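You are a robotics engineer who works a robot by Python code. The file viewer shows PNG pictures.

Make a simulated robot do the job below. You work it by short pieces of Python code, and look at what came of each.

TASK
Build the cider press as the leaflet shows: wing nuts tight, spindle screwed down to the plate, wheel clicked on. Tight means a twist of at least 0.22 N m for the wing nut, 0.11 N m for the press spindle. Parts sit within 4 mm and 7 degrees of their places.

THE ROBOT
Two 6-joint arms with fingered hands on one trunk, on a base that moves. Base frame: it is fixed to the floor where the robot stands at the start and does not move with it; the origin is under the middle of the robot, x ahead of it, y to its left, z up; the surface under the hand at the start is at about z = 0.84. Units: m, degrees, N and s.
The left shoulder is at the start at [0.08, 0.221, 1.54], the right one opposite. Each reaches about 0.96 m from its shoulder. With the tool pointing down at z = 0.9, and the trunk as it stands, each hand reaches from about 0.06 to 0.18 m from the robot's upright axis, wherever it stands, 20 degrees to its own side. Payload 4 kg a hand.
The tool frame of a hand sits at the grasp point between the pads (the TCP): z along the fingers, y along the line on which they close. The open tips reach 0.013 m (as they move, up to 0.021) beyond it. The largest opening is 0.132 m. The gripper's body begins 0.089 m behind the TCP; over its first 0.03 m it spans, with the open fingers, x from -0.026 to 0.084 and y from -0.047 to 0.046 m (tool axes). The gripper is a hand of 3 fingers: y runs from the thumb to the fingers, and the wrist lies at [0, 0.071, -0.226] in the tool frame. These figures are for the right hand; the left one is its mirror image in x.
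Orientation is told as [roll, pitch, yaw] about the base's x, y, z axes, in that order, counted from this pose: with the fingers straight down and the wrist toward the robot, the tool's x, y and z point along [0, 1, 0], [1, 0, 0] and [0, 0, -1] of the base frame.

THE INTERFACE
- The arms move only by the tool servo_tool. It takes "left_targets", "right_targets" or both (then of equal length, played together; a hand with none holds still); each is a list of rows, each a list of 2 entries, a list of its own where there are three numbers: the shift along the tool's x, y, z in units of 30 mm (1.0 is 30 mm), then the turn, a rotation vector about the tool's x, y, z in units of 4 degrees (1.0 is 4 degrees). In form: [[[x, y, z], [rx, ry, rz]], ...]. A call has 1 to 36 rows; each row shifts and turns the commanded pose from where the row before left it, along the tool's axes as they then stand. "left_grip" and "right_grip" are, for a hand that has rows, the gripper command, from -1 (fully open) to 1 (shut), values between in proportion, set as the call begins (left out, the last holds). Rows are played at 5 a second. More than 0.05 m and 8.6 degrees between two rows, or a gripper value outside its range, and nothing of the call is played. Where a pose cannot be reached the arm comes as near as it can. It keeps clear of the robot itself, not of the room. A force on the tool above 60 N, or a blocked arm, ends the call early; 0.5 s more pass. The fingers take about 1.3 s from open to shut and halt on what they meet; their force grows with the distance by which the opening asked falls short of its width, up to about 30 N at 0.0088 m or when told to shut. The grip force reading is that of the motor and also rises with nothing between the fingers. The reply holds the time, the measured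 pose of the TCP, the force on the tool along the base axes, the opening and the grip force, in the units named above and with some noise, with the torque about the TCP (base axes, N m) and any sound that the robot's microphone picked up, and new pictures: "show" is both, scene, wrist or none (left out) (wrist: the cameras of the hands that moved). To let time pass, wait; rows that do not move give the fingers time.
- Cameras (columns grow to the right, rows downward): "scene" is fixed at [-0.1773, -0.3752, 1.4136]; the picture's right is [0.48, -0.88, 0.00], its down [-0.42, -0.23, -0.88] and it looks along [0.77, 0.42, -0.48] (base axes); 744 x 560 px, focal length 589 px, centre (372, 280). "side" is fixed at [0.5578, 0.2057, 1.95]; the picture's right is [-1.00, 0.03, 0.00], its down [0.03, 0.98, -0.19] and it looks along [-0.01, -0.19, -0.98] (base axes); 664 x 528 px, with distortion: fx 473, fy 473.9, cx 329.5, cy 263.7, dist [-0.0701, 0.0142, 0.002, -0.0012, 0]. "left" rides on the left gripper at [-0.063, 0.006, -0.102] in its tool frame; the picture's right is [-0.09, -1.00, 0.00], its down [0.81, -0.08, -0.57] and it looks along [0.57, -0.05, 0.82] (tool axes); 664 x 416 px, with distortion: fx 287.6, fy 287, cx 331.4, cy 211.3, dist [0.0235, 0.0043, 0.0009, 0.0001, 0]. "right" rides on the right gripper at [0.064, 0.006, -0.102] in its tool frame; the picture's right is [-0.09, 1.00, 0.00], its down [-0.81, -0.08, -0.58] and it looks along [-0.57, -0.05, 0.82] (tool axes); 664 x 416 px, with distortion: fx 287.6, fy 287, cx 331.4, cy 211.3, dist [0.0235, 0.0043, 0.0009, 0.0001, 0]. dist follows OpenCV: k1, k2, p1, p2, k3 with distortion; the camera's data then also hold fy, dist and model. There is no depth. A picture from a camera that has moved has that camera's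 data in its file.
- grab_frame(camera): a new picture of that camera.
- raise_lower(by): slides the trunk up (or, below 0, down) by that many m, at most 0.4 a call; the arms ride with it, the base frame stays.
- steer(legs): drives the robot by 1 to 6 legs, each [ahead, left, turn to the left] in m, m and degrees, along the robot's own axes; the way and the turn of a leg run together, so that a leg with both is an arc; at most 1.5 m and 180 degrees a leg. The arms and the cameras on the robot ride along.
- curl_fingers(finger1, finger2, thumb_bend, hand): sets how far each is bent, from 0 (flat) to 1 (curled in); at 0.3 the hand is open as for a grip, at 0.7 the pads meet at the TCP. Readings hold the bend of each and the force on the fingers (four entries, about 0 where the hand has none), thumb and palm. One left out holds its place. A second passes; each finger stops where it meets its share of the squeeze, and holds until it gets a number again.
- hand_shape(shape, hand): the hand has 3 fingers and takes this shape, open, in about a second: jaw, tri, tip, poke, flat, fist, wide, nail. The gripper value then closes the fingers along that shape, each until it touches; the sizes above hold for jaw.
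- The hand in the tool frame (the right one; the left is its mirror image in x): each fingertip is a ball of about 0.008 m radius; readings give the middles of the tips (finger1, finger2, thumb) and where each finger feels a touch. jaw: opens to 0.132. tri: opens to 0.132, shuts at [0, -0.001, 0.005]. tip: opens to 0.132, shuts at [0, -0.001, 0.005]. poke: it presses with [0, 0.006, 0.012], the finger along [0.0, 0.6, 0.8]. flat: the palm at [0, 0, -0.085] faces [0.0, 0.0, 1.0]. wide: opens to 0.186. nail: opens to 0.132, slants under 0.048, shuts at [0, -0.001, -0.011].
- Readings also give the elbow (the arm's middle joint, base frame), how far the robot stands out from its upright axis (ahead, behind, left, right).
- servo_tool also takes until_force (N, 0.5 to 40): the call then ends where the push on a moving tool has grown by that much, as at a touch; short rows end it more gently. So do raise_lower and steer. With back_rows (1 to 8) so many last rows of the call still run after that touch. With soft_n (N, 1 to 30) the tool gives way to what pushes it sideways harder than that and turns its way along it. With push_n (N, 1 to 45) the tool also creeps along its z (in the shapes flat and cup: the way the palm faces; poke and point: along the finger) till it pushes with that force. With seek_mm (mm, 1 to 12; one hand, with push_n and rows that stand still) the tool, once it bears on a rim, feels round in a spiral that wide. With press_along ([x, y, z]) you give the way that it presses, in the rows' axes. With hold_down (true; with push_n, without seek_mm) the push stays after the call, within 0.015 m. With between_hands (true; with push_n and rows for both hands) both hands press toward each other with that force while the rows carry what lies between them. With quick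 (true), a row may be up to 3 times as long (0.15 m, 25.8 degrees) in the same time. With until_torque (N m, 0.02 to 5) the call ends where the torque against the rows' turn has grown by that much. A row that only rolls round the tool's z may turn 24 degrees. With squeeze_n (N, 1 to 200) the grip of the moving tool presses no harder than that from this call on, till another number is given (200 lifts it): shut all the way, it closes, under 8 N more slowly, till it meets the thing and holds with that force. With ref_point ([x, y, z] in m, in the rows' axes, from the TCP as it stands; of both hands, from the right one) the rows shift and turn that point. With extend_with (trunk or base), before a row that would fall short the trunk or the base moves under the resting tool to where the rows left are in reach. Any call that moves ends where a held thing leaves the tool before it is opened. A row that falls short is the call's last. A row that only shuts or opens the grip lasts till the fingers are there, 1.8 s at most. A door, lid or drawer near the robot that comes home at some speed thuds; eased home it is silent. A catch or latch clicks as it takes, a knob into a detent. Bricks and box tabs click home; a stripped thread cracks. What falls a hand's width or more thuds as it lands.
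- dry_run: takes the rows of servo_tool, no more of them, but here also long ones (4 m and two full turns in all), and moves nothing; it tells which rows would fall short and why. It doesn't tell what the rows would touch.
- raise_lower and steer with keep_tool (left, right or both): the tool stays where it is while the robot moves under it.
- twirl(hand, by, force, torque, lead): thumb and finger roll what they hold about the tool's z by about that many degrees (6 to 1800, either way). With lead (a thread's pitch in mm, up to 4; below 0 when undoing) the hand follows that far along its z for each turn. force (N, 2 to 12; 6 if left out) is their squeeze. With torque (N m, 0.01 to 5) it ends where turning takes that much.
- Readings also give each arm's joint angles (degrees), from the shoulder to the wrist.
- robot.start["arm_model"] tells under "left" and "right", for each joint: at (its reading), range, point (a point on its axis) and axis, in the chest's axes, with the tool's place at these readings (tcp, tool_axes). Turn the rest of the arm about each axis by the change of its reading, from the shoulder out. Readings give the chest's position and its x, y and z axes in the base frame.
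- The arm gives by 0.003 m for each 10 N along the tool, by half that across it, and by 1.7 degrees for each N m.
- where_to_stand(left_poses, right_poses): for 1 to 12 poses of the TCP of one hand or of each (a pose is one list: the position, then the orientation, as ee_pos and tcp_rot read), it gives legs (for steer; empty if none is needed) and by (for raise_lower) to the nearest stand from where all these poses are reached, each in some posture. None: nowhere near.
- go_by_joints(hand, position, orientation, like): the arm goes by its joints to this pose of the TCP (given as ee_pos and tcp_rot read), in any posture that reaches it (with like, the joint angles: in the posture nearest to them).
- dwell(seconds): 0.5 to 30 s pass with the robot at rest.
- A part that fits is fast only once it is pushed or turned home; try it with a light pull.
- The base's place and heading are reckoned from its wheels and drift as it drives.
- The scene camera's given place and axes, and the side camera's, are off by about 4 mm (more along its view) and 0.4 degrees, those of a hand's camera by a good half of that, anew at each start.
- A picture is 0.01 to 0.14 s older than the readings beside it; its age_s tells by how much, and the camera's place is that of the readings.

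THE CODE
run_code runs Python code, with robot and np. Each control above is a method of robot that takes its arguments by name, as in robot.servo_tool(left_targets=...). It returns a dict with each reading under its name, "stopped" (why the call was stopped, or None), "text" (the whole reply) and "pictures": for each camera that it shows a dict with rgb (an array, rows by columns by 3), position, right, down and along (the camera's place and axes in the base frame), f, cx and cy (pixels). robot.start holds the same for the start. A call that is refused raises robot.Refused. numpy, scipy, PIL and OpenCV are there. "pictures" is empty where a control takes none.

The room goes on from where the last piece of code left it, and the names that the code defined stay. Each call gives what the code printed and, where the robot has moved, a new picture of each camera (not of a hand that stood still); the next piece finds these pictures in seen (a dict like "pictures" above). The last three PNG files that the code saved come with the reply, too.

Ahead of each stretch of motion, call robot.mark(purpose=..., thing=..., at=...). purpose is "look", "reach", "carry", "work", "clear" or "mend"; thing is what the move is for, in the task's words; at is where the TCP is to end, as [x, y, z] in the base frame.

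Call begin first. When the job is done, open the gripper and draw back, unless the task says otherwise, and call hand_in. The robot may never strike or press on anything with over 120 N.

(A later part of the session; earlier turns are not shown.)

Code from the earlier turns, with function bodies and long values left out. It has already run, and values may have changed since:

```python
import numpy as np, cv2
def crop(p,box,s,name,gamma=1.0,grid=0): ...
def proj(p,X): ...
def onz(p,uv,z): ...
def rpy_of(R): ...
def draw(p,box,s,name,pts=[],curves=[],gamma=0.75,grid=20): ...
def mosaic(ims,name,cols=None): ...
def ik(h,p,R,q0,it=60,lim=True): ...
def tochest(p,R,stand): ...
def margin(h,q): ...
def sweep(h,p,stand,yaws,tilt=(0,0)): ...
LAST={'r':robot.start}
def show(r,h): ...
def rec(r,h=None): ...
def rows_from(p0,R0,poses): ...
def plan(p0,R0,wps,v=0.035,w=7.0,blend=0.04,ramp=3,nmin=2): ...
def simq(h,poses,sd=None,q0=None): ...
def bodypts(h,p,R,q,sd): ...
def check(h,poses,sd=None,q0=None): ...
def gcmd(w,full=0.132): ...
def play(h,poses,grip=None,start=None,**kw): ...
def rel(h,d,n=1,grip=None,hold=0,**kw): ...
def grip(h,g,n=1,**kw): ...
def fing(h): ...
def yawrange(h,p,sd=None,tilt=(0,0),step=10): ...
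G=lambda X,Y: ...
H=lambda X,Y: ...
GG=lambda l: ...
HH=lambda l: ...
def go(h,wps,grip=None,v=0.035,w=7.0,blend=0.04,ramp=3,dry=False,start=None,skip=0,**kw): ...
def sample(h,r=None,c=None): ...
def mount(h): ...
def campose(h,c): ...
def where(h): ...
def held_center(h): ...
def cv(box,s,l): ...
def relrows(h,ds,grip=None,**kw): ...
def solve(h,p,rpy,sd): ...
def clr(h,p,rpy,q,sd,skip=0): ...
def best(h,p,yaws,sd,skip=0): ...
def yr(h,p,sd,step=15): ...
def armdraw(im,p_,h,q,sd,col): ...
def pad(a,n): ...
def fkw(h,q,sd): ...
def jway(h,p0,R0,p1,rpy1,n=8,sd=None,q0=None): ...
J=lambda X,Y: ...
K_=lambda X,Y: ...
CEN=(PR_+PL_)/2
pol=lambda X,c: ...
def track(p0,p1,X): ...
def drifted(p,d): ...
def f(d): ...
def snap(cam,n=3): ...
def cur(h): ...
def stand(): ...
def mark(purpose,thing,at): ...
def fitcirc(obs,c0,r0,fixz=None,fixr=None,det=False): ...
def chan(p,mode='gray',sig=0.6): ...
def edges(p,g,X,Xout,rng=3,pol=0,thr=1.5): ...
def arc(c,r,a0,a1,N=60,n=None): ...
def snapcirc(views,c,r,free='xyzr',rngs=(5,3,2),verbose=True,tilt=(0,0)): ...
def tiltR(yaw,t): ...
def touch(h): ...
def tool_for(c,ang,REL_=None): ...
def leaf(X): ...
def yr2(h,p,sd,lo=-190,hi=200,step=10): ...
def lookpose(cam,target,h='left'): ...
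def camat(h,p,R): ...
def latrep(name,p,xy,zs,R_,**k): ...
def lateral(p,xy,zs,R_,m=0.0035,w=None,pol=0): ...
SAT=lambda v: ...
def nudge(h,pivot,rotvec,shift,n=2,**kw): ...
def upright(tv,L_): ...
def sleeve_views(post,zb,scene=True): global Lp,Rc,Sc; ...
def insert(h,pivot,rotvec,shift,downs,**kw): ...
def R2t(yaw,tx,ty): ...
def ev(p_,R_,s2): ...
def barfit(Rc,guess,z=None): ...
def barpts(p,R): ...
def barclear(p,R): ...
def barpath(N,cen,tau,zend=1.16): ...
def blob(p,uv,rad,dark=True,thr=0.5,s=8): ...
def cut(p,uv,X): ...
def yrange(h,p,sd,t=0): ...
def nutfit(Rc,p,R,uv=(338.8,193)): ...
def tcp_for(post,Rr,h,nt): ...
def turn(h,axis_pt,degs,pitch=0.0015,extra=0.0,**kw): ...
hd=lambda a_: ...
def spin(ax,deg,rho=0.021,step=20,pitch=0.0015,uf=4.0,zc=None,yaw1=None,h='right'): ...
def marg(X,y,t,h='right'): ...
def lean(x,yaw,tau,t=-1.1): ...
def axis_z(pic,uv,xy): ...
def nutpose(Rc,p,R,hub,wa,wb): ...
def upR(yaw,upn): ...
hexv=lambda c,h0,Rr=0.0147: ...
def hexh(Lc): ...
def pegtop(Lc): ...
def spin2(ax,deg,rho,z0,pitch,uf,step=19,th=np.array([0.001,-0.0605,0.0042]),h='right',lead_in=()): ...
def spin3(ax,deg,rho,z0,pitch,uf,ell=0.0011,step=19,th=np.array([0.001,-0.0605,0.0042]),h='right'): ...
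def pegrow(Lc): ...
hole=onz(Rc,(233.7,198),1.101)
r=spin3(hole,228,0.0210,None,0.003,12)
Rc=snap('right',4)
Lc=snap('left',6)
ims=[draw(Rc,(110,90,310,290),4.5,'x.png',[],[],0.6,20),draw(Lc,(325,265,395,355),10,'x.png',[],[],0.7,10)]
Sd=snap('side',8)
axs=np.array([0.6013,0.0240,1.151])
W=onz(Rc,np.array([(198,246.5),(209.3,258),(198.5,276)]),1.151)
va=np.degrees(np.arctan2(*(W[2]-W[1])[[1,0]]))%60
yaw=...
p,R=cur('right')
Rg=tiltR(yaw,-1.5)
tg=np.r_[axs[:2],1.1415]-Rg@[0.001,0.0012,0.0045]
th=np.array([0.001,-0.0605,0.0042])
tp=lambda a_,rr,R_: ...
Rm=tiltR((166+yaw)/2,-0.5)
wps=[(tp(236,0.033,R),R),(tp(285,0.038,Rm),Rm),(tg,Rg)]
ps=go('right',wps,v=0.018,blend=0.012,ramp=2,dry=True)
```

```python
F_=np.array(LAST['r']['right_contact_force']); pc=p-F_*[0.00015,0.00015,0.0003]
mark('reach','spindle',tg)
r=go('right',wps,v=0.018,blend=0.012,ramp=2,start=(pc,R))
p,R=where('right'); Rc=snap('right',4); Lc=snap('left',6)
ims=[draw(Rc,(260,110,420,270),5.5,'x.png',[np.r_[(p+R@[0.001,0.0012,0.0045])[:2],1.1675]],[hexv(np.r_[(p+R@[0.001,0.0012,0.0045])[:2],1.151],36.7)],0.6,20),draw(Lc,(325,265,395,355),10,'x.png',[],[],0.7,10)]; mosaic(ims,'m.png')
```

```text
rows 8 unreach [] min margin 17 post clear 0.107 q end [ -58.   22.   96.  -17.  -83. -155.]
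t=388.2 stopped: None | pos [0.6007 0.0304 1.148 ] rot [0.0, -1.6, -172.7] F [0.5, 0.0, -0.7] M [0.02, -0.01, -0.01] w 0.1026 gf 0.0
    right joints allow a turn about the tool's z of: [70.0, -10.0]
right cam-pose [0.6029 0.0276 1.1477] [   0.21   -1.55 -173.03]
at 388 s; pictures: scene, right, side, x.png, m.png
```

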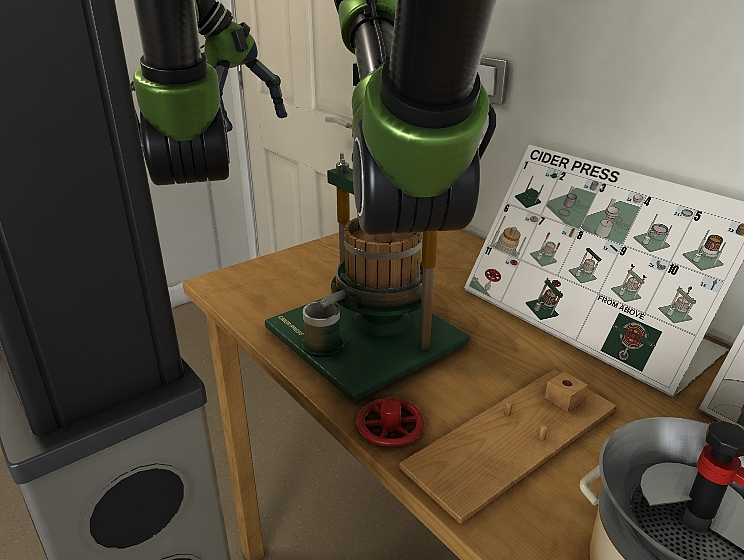

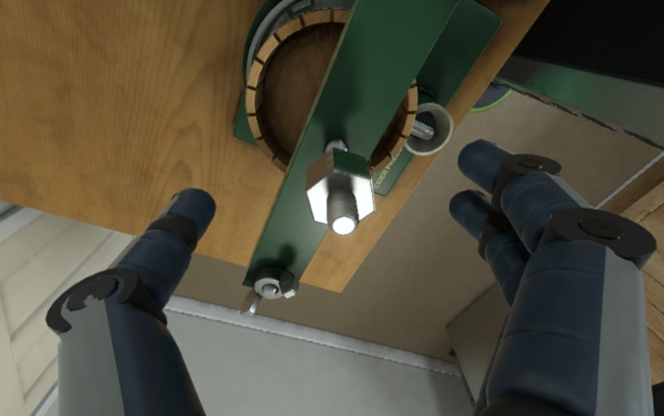

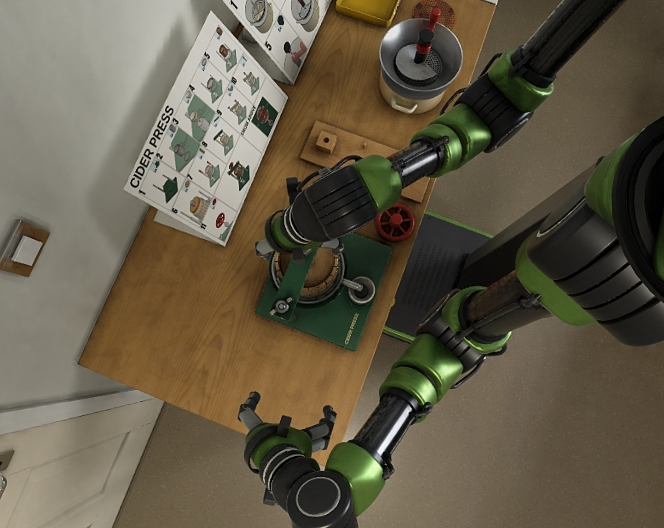

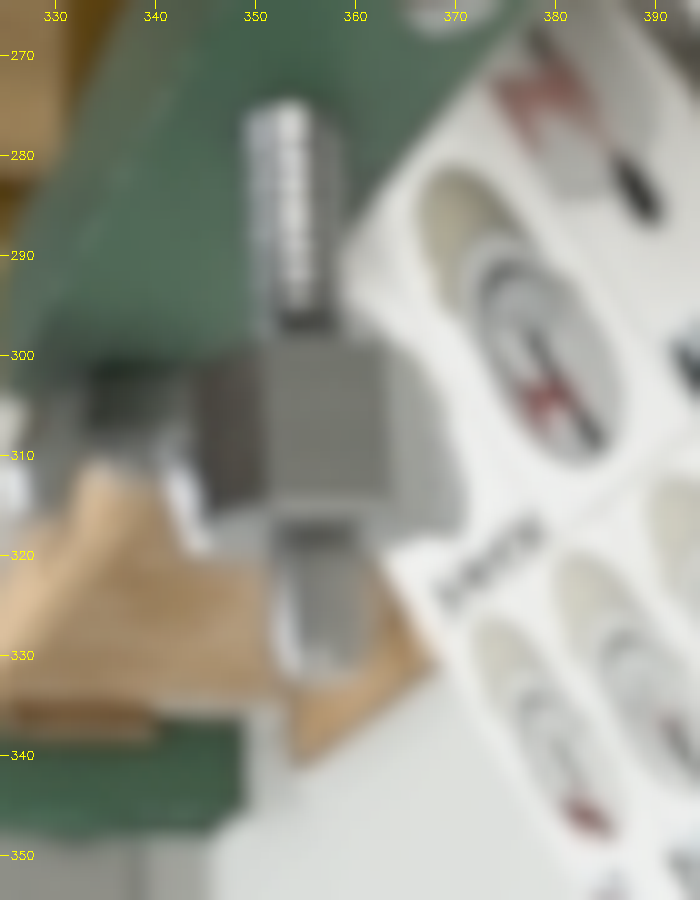

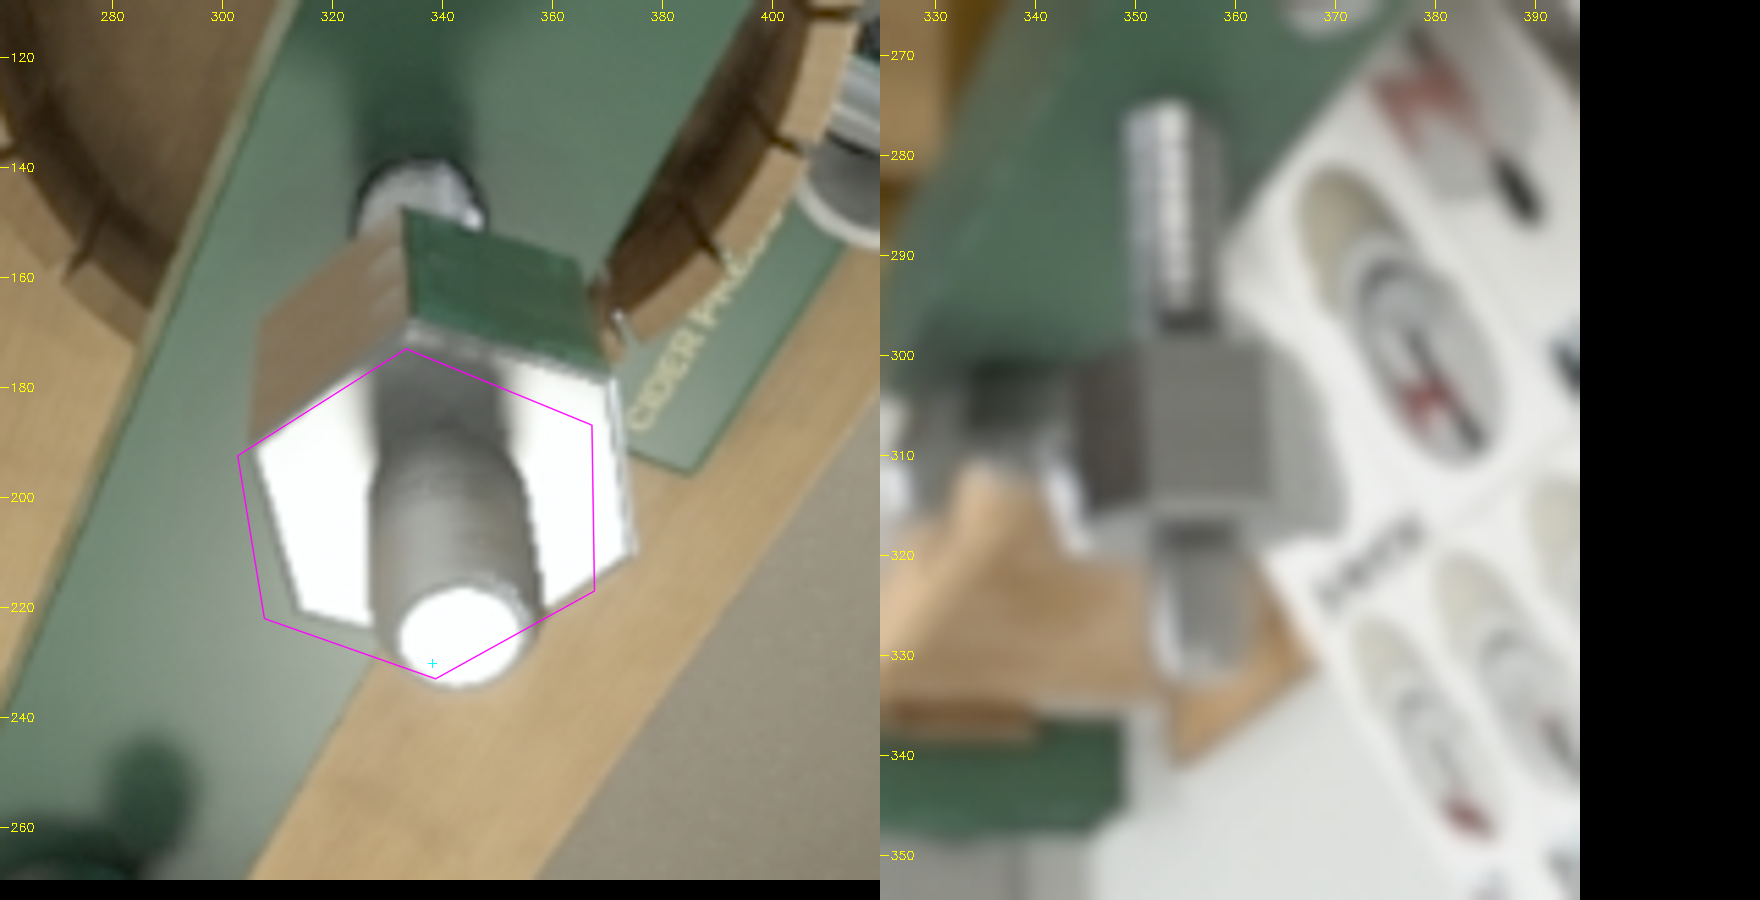

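```python
X=onz(Rc,(343.2,225.3),1.1675); W=onz(Rc,np.array([(306,191.5),(375,210),(371.5,178.5),(314.3,220.3)]),1.151); c=W.mean(0); d_=W-c; print(X,c,np.degrees(np.arctan2(d_[:,1],d_[:,0]))%60)
Rg=tiltR(191,-1.5); tg=np.r_[c[:2],1.1415]-Rg@[0.001,0.0012,0.0045]; print(tg-p)
r=play('right',[(p+(tg-p)*0.6,tiltR(189.5,-1.5)),(tg,Rg)],gcmd(0.05))
r=grip('right',1,squeeze_n=20); r=grip('right',1,squeeze_n=20) if r['right_finger_force']<15 else r
print(r['right_finger forces'],r['right_fingertips'],r.get('right_mean force'))
p,R=where('right'); Rc=snap('right',4); crop(Rc,(260,110,420,270),5.5,'rc.png',0.6,20)
```

```text
[0.6    0.0242 1.1675] [0.5997 0.0242 1.151 ] [44.0386 42.8479 43.055  42.3882]
[-0.0021 -0.0021 -0.0017]
t=390.1 stopped: None | pos [0.5991 0.0271 1.1463] rot [-0.4, -1.5, -168.8] F [-0.7, 0.1, 0.0] M [-0.01, -0.02, -0.04] w 0.0502 gf 0.0
    right joints allow a turn about the tool's z of: [70.0, -10.0]
t=392.0 stopped: None | pos [0.5993 0.0271 1.146 ] rot [-0.4, -1.5, -168.8] F [0.3, 0.9, -0.9] M [0.01, 0.03, -0.01] w 0.0244 gf 13.4
    right joints allow a turn about the tool's z of: [70.0, -10.0]
t=392.3 stopped: None | pos [0.5992 0.0271 1.146 ] rot [-0.4, -1.5, -168.8] F [1.3, 0.5, 0.6] M [-0.01, 0.05, -0.01] w 0.0244 gf 14.3
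    right joints allow a turn about the tool's z of: [70.0, -10.0]
[5.6, 5.4, 0.1, 0.0, 12.4, 0.0] [[0.0118, 0.0192, 0.005], [-0.0123, 0.0173, 0.0053], [0.0, -0.0198, 0.003]] [0.94, 1.11, 0.23]
right cam-pose [0.601  0.0236 1.1461] [  -0.24   -1.53 -169.13]
at 392 s; pictures: scene, right, side, rc.png
```

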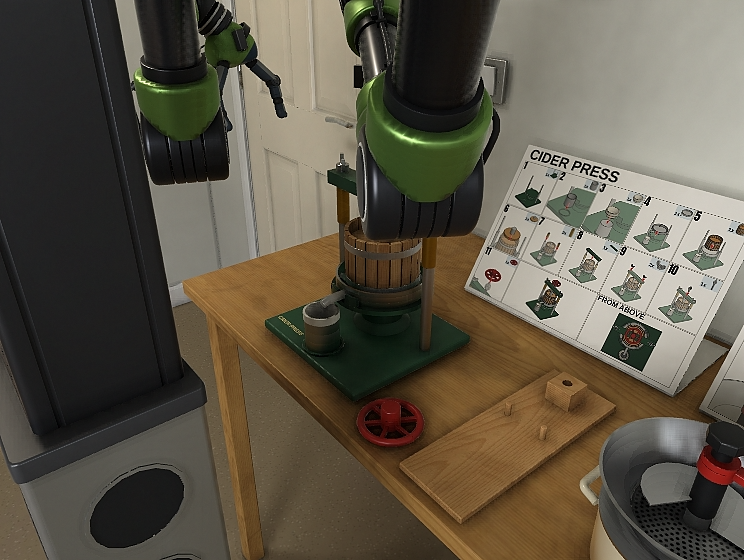

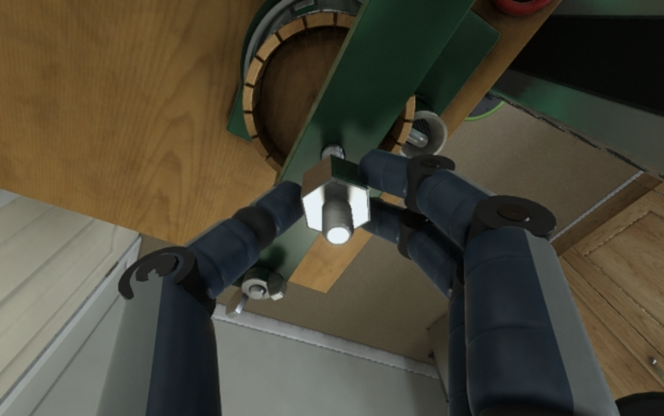

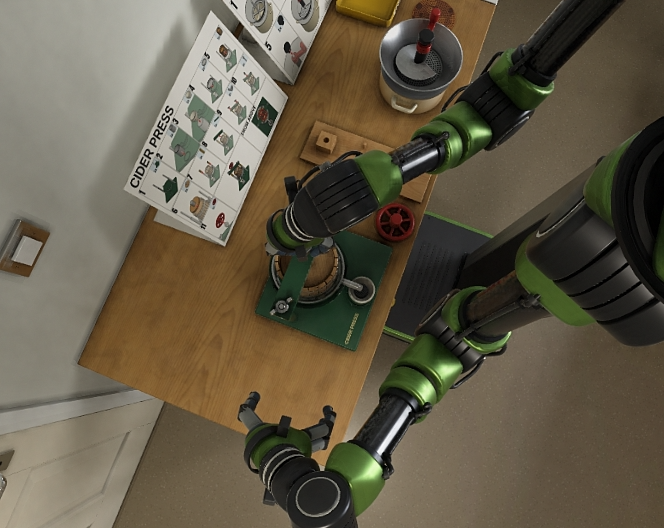

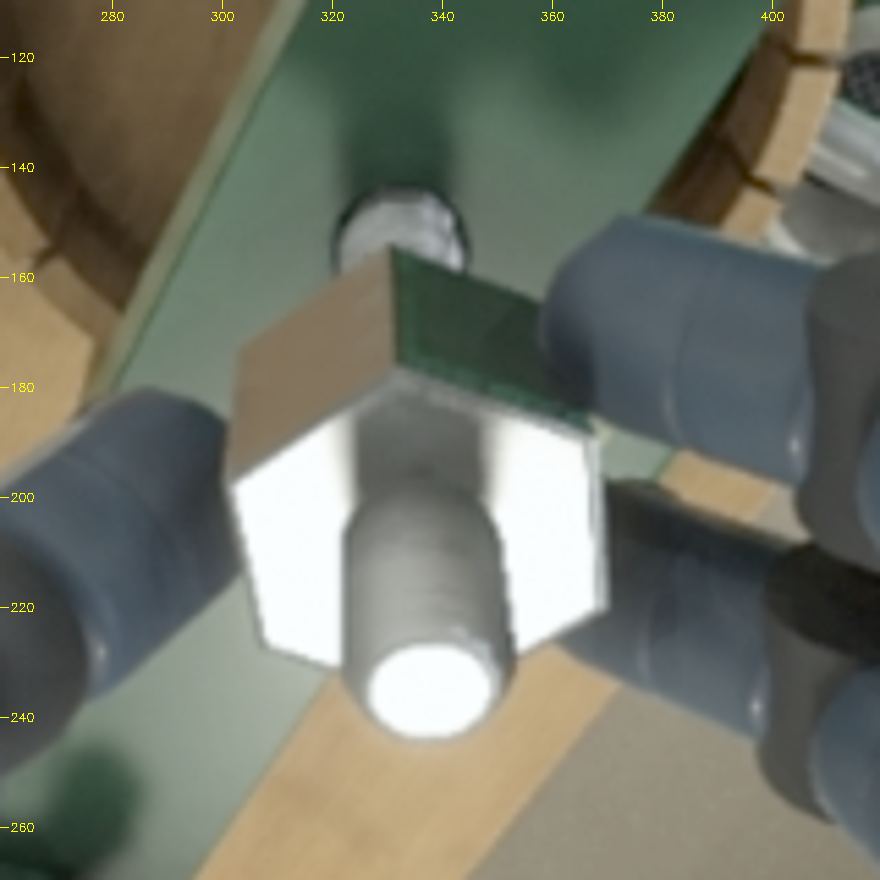

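```python
p,R=cur('right'); X=onz(Rc,(337.7,235.2),1.1678); X[2]=1.141; print(R.T@(X-p))
mark('work','spindle',p)
r=turn('right',X,[3.0]*22,pitch=0.003,until_torque=0.16)
p,R=where('right'); print(r['right_finger forces'],r.get('right_mean force'))
Rc=snap('right',4); Sc=snap('scene',8)
ims=[draw(Rc,(260,110,420,270),5.5,'x.png',[],[],0.6,20),draw(Sc,(360,185,410,245),14,'x.png',[],[],0.7,10)]; mosaic(ims,'m.png')
```

```text
[0.0005 0.0009 0.0051]
rows 22 unreach [] min margin 5 post clear 0.111 q end [ -62.   30.   83.  -41. -110. -101.]
t=397.1 stopped: None | pos [0.5999 0.0264 1.1454] rot [-0.5, -1.6, 125.6] F [3.7, 2.2, 0.1] M [-0.01, -0.01, 0.03] w 0.0243 gf 19.9
    right joints allow a turn about the tool's z of: [0.0, -80.0]
right cam-pose [0.6016 0.0248 1.1454] [ -0.66  -1.63 125.26]
[9.3, 9.5, 0.0, 0.0, 18.1, 0.0] None
at 397 s; pictures: scene, right, side, x.png, m.png
```

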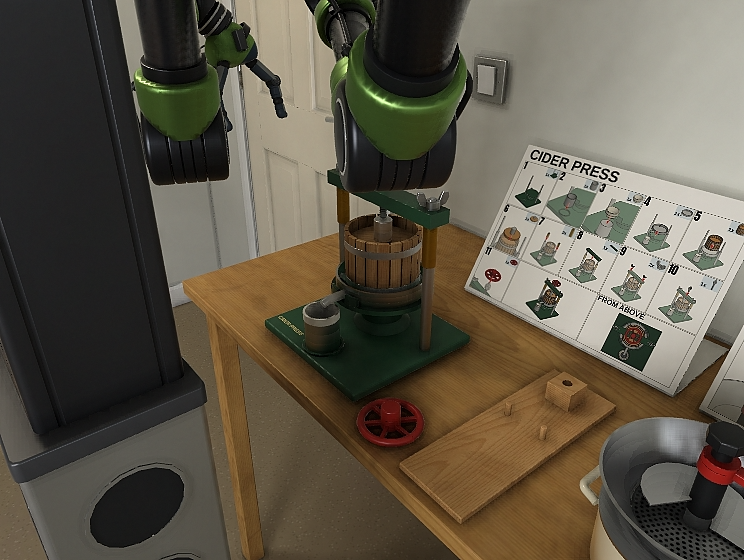

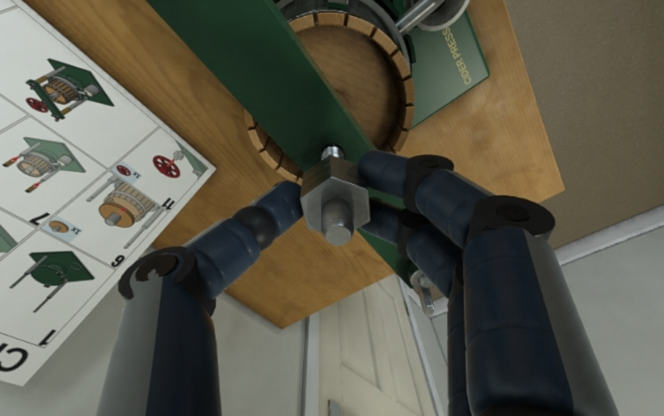

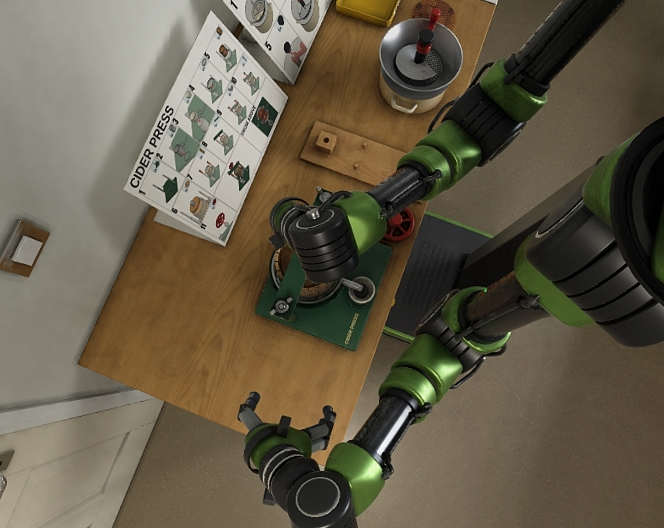

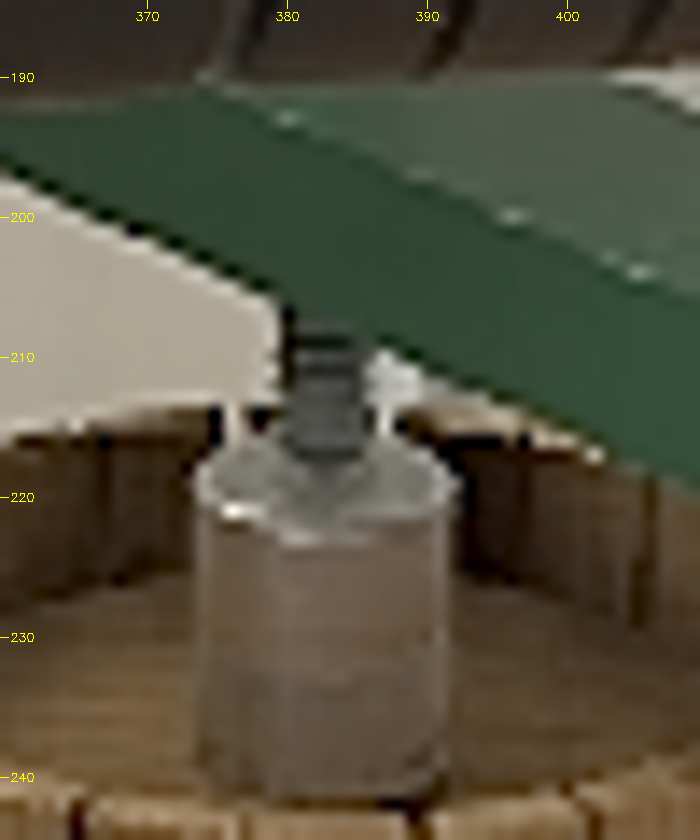

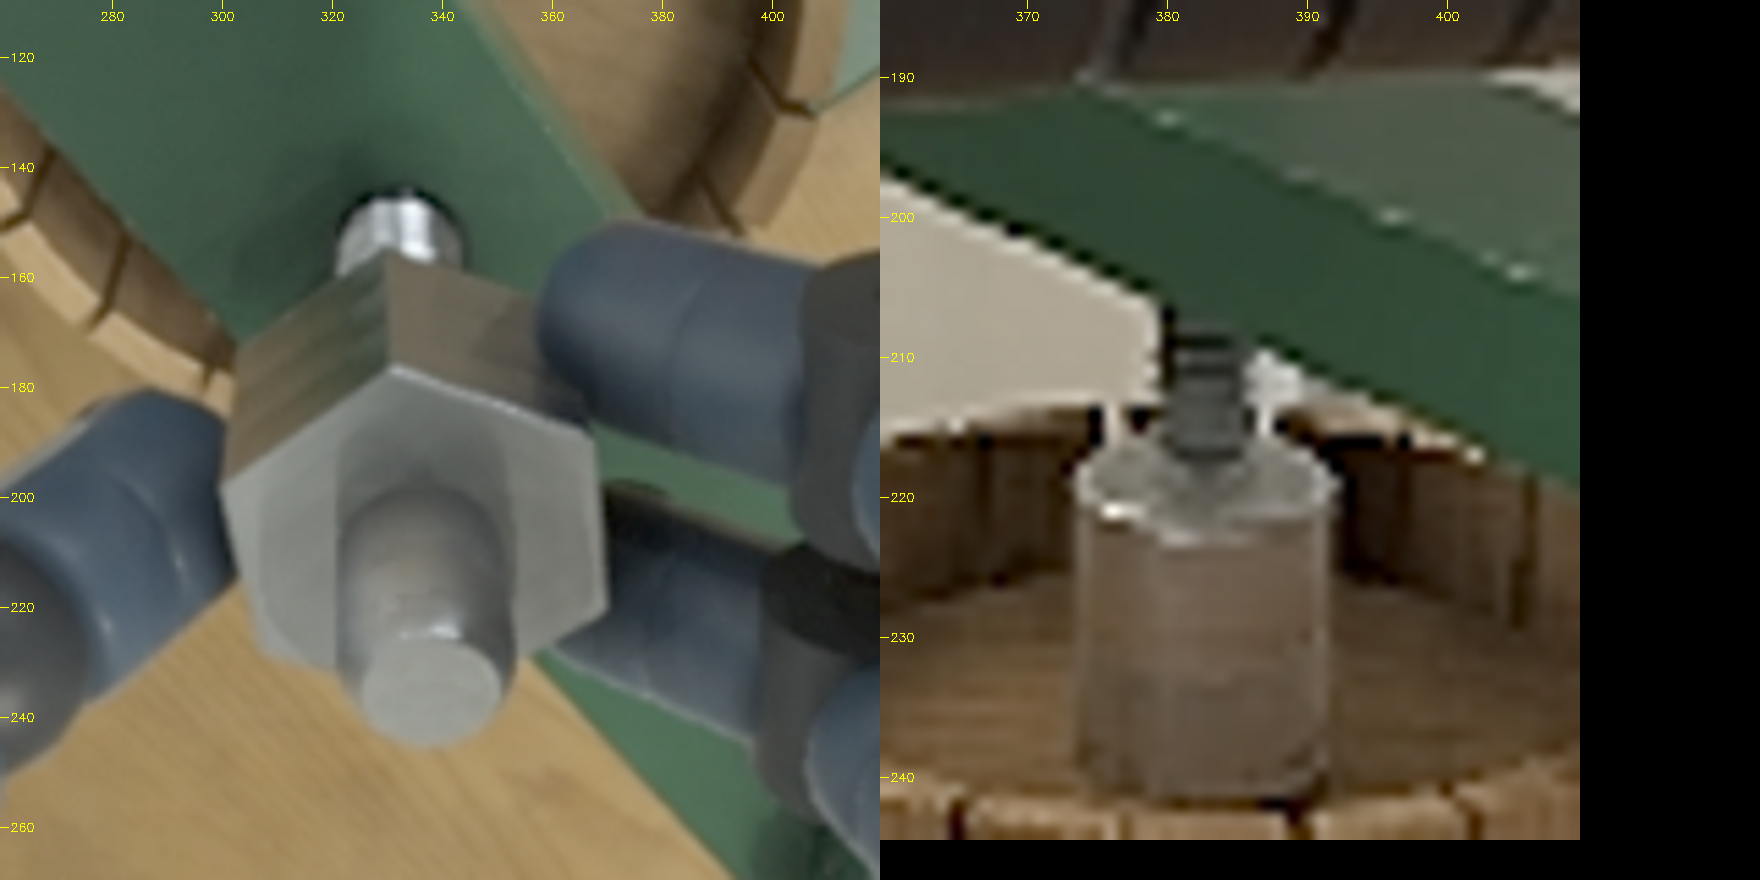

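```python
Sc=snap('scene',16); g=Sc['rgb'].astype(float).mean(2)
for row in range(208,226): print(row,g[row,372:394].round(0).astype(int))
vd=CEN[:2]-np.array(Sc['position'])[:2]; vd/=np.linalg.norm(vd)
for z in (1.047,1.049,1.051): print(z,proj(Sc,[np.r_[CEN[:2]-0.0146*vd,z],np.r_[CEN[:2],z],np.r_[CEN[:2]+0.0146*vd,z],np.r_[CEN[:2]-0.005*vd,z]])[:,1].round(1))
crop(Sc,(368,204,398,228),30,'x.png',0.8,5)
```

```text
208 [136 136 136 136 136 135 143 153   8  36  40  36  37  33  30  30  32  32  32  32  32  32]
209 [135 135 135 135 136 137 142 155   2   3   4   5   8  27  35  14  19  28  32  32  32  32]
210 [134 135 135 134 134 137 146  83   4  53  38  39  35  33  55 168  54   4  21  30  32  32]
211 [134 134 134 134 134 136 144 160   5  19  14  17  17  27 120 155 169 166  33  14  27  30]
212 [134 134 136 137 134 141 151  86  12  36  47  44  42  31  78 147 148 165 109  95  40  14]
213 [157 161 165 137 144 129 150 143  56  40  41  40  32  29 113 154 164 160 108  96  91  98]
214 [ 38  34  26   0 174  49   0   8  29  45  48  45  41  47  20 176  69  33  50  82  87  91]
215 [ 38  30  28   1 157  93   3  70  56  44  48  45  39  47  22 194   0  10  13  59 102  93]
216 [  8  15  14   0 129 108 101  75  27  44  52  50  54  50  69 118  99  25   1   6   1   0]
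217 [ 12  13   4  84 101  75  85  97  59  19  22  23  20  25  82  88  89 110 119   1   1   5]
218 [ 16   3 127  96  86  89  91  85  77  74  41  38  54  78  60  86  86  78  91 124   0   3]
219 [  9  34 125  79  81  85  90  72  63  72  57  49  63  55  64  83  81  79  80 120  86   0]
220 [ 11  14 119 116  69  82  85  97  73  53  57  58  54  64  73  84  90  76  94 130  32   0]
221 [ 12  21  58  75 241 181 152  84  75  66  64  60  78  82  91  98 105  99  88  72  37   1]
222 [ 11  24  70  43  33  39  92  98 105  86  74  73  75  61  62  56  51  51  51  75  14   2]
223 [ 13  24  70  53  51  50  52  62 120 132 107  80  83  87  73  57  49  50  61  75  18   1]
224 [13 23 69 54 51 52 57 66 60 58 58 58 59 58 58 59 59 58 57 74 15  1]
225 [10 20 63 54 50 52 57 67 64 63 65 63 62 60 61 59 57 56 63 71 14  1]
1.047 [224.4 220.8 217.2 222. ]
1.049 [223.2 219.6 216.1 220.8]
1.051 [222.1 218.5 214.9 219.7]
at 397 s; pictures: x.png
```

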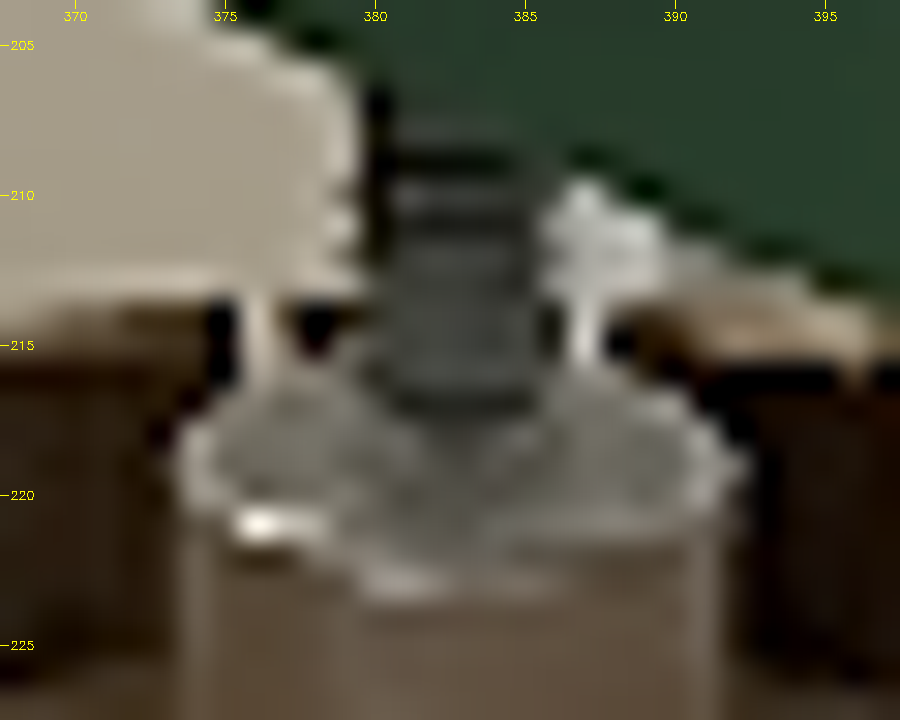

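```python
def roll(h,degs,lead=0.0,grip=None,**kw):
    rows=[[[0,0,lead*d/360/0.03],[0,0,d/4]] for d in degs]; a={h+'_targets':rows}
    if grip is not None: a[h+'_grip']=grip
    return rec(robot.servo_tool(**a,**kw),h)
p,R=cur('right'); F_=np.array(LAST['r']['right_contact_force']); pc=p-F_*[0.00015,0.00015,0.0003]
X=onz(Rc,(338,235.7),1.1672); print(X,p)
Rg=tiltR(187.3,0); tg=np.r_[X[:2],1.1405]-Rg@[0.001,0.0003,0.0045]
ps=plan(pc,R,[(tg,Rg)],0.02,8.3,0.01,1.5); check('right',ps)
mark('work','spindle',tg)
r=play('right',ps,gcmd(0.039),start=(pc,R))
p,R=where('right'); Rc=snap('right',3); X=onz(Rc,(335,234),1.1672)
draw(Rc,(260,110,420,270),5.5,'rc.png',[np.r_[(p+R@[0.001,0,0.0045])[:2],1.1672]],[hexv(np.r_[(p+R@[0.001,0,0.0045])[:2],1.1507],37.3)],0.6,20);
```

```text
[0.6006 0.0255 1.1672] [0.6016 0.0248 1.1454]
rows 9 unreach [] min margin 7 post clear 0.111 q end [ -59.   20.   98.  -18.  -82. -154.]
t=400.2 stopped: None | pos [0.5987 0.0275 1.1466] rot [0.2, -0.2, -172.8] F [-0.7, 0.5, 0.7] M [-0.03, -0.03, 0.01] w 0.0408 gf 0.0
    right joints allow a turn about the tool's z of: [70.0, -10.0]
right cam-pose [0.6002 0.0242 1.146 ] [   0.1    -0.14 -173.1 ]
at 400 s; pictures: scene, right, side, rc.png
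```

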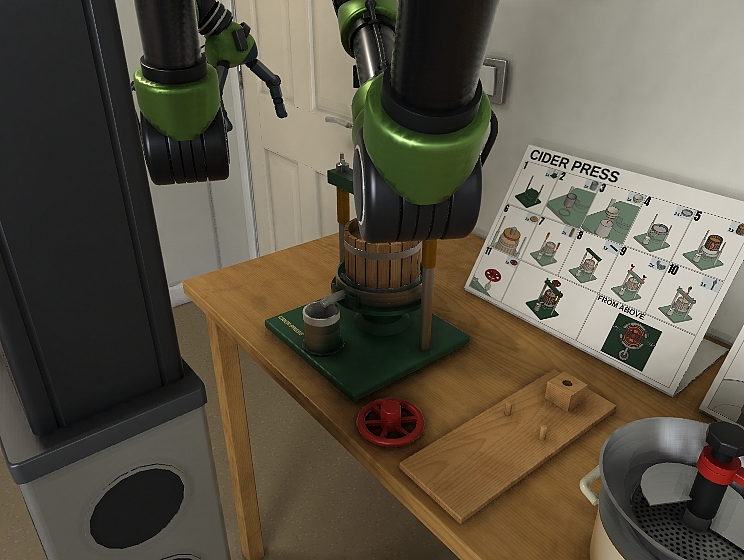

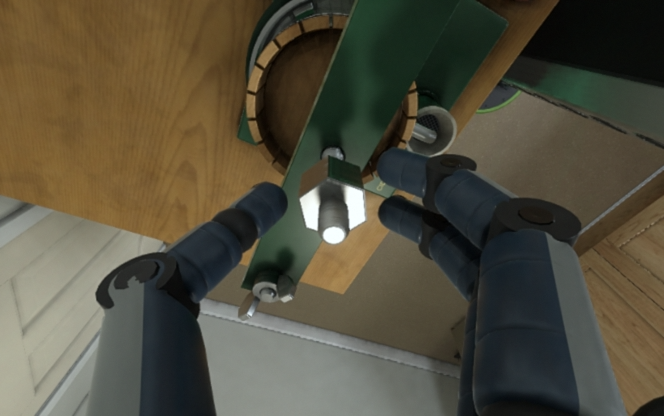

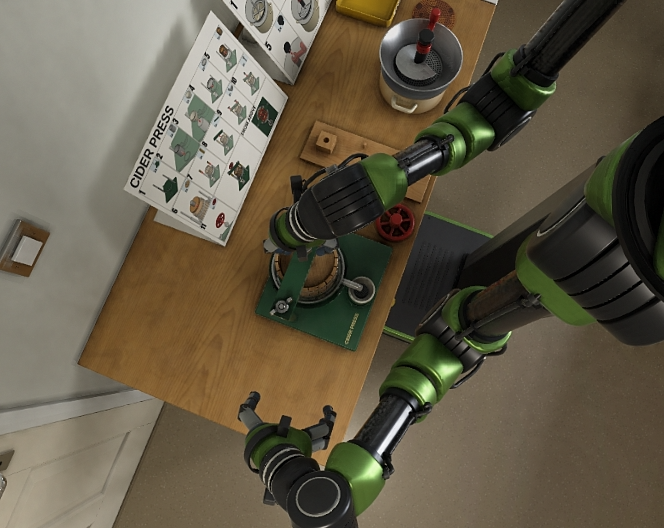

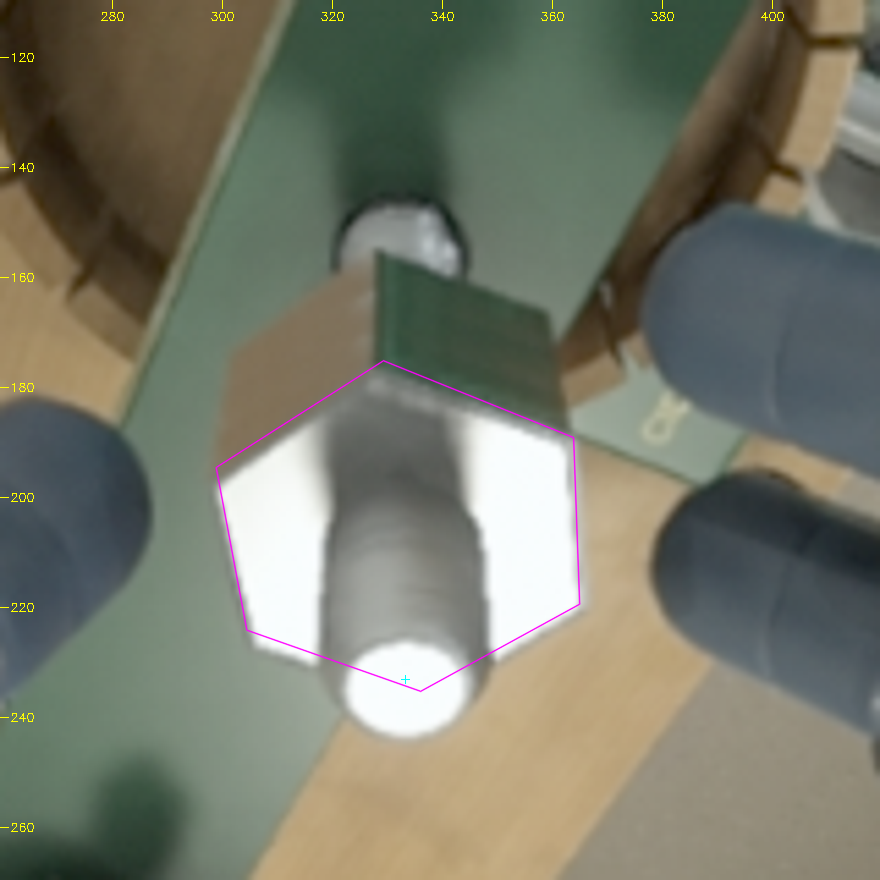

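```python
r=roll('right',[0,0,0,6,11,12,12,11,8],lead=0.003,grip=gcmd(0.0195),squeeze_n=200,until_torque=0.15)
print(r['right_finger forces']); Rc=snap('right',2); Sc=snap('scene',10)
ims=[draw(Rc,(260,110,420,270),4.5,'x.png',[],[],0.6,20),draw(Sc,(368,204,398,228),30,'x.png',[],[],0.8,5)]; mosaic(ims,'m.png')
```

```text
t=403.4 stopped: None | pos [0.5991 0.0261 1.1448] rot [0.3, 0.2, 127.4] F [2.2, -1.1, -0.9] M [0.02, -0.04, 0.02] w 0.0256 gf 21.7
    right joints allow a turn about the tool's z of: [10.0, -70.0]
[9.4, 7.8, 0.0, 0.0, 18.6, 0.0]
at 403 s; pictures: scene, right, side, x.png, m.png
```

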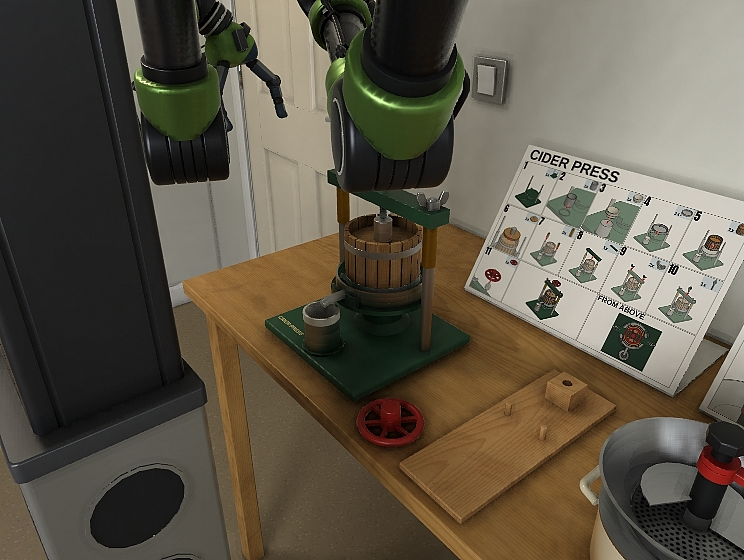

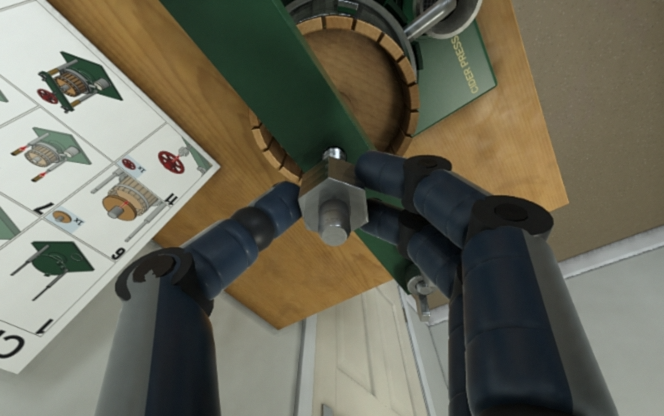

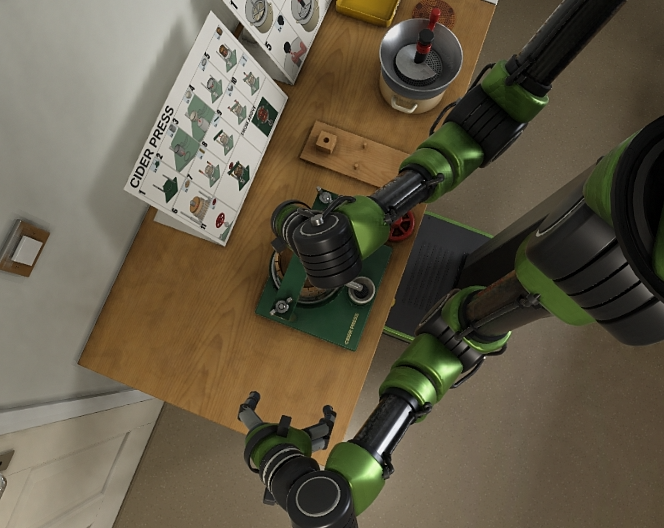

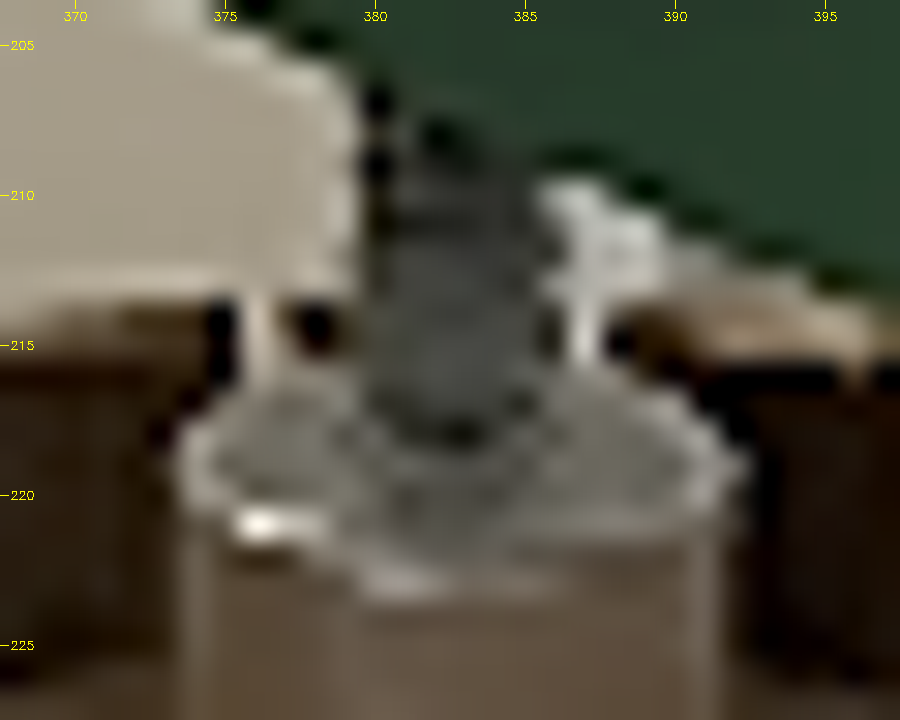

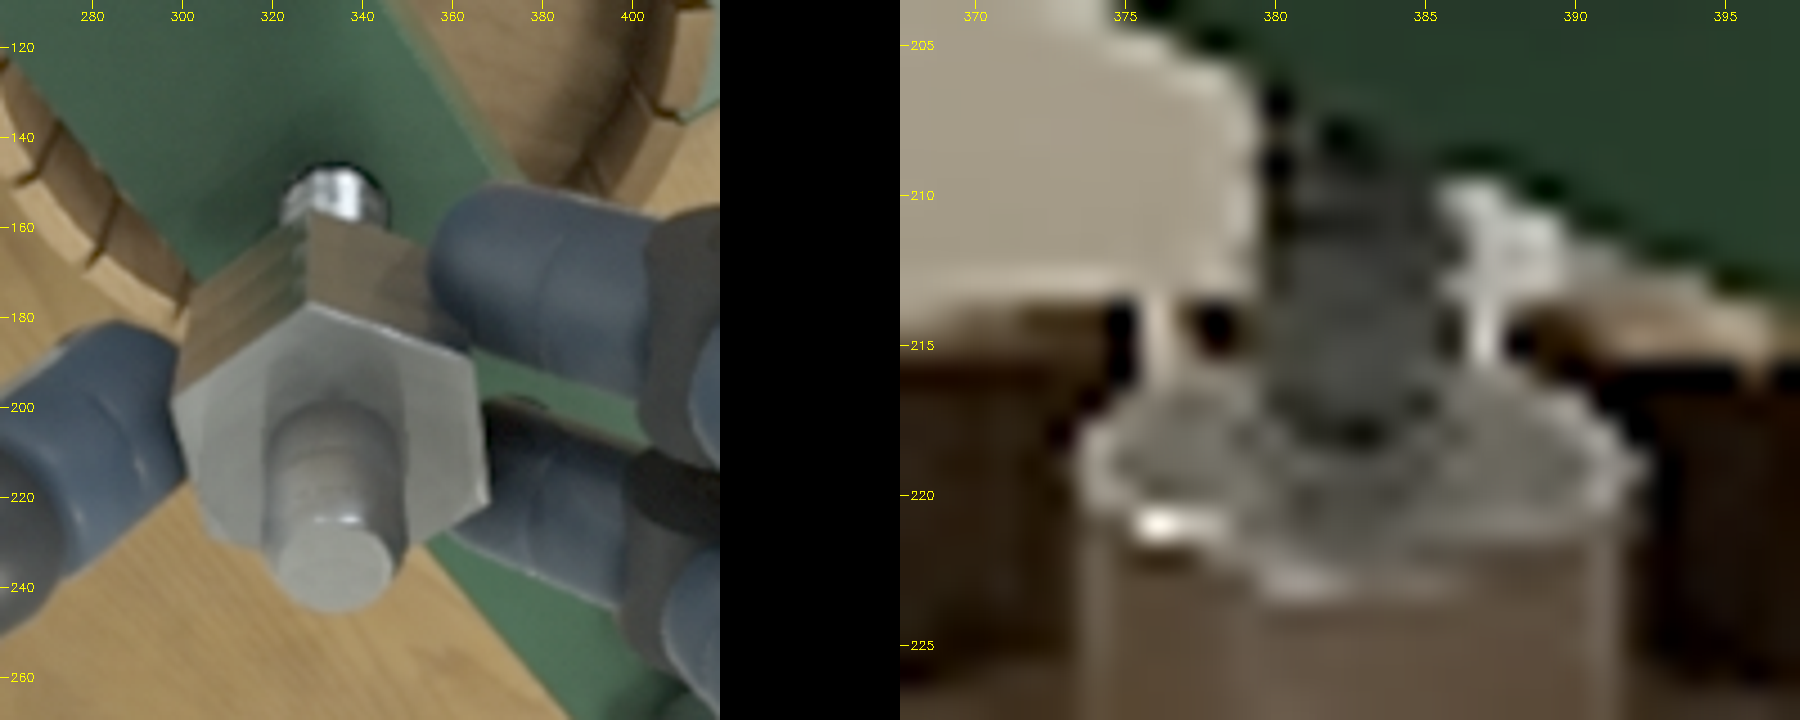

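```python
def stroke(fast=True,ut=0.15):
    r=roll('right',[-7,-14,-16,-16,-10],grip=gcmd(0.039))
    degs=[0,0,0,7,11,12,12,12,9] if fast else [0,0,0]+[4.5]*14
    r=roll('right',degs,lead=0.003,grip=gcmd(0.0195),until_torque=ut); return r
for k in range(2):
    r=stroke()
    if r['stopped']: break
print(r['right_finger forces']); Rc=snap('right',2); Sc=snap('scene',10)
ims=[draw(Rc,(260,110,420,270),4.5,'x.png',[],[],0.6,20),draw(Sc,(368,204,398,228),30,'x.png',[],[],0.8,5)]; mosaic(ims,'m.png')
```

```text
t=405.0 stopped: None | pos [0.5986 0.0271 1.1456] rot [0.2, -0.1, -169.6] F [-0.1, -0.3, -0.3] M [0.02, 0.0, -0.01] w 0.0376 gf 0.1
    right joints allow a turn about the tool's z of: [70.0, -10.0]
t=408.0 stopped: None | pos [0.5993 0.0271 1.1451] rot [0.2, 0.1, 127.8] F [3.8, -2.5, -0.4] M [-0.01, 0.01, 0.16] w 0.0241 gf 16.4
    right joints allow a turn about the tool's z of: [10.0, -70.0]
t=409.6 stopped: None | pos [0.5988 0.0271 1.146 ] rot [0.3, -0.2, -169.6] F [-0.4, 0.2, -0.9] M [-0.03, 0.0, -0.04] w 0.0399 gf 0.0
    right joints allow a turn about the tool's z of: [70.0, -10.0]
t=411.7 stopped: stopped in row 6 (right hand): the torque grew by the amount asked; the commanded pose is now the measured one | pos [0.5997 0.0276 1.1439] rot [0.3, -0.5, 179.5] F [2.7, 1.1, 0.6] M [-0.02, 0.03, -0.18] w 0.0258 gf 21.8
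    right joints allow a turn about the tool's z of: [60.0, -20.0] / stopped in row 6 (right hand): the torque grew by the amount asked; the commanded pose is now the measured one
[9.9, 11.7, 0.1, 0.0, 19.8, 0.1]
at 412 s; pictures: scene, right, side, x.png, m.png
```

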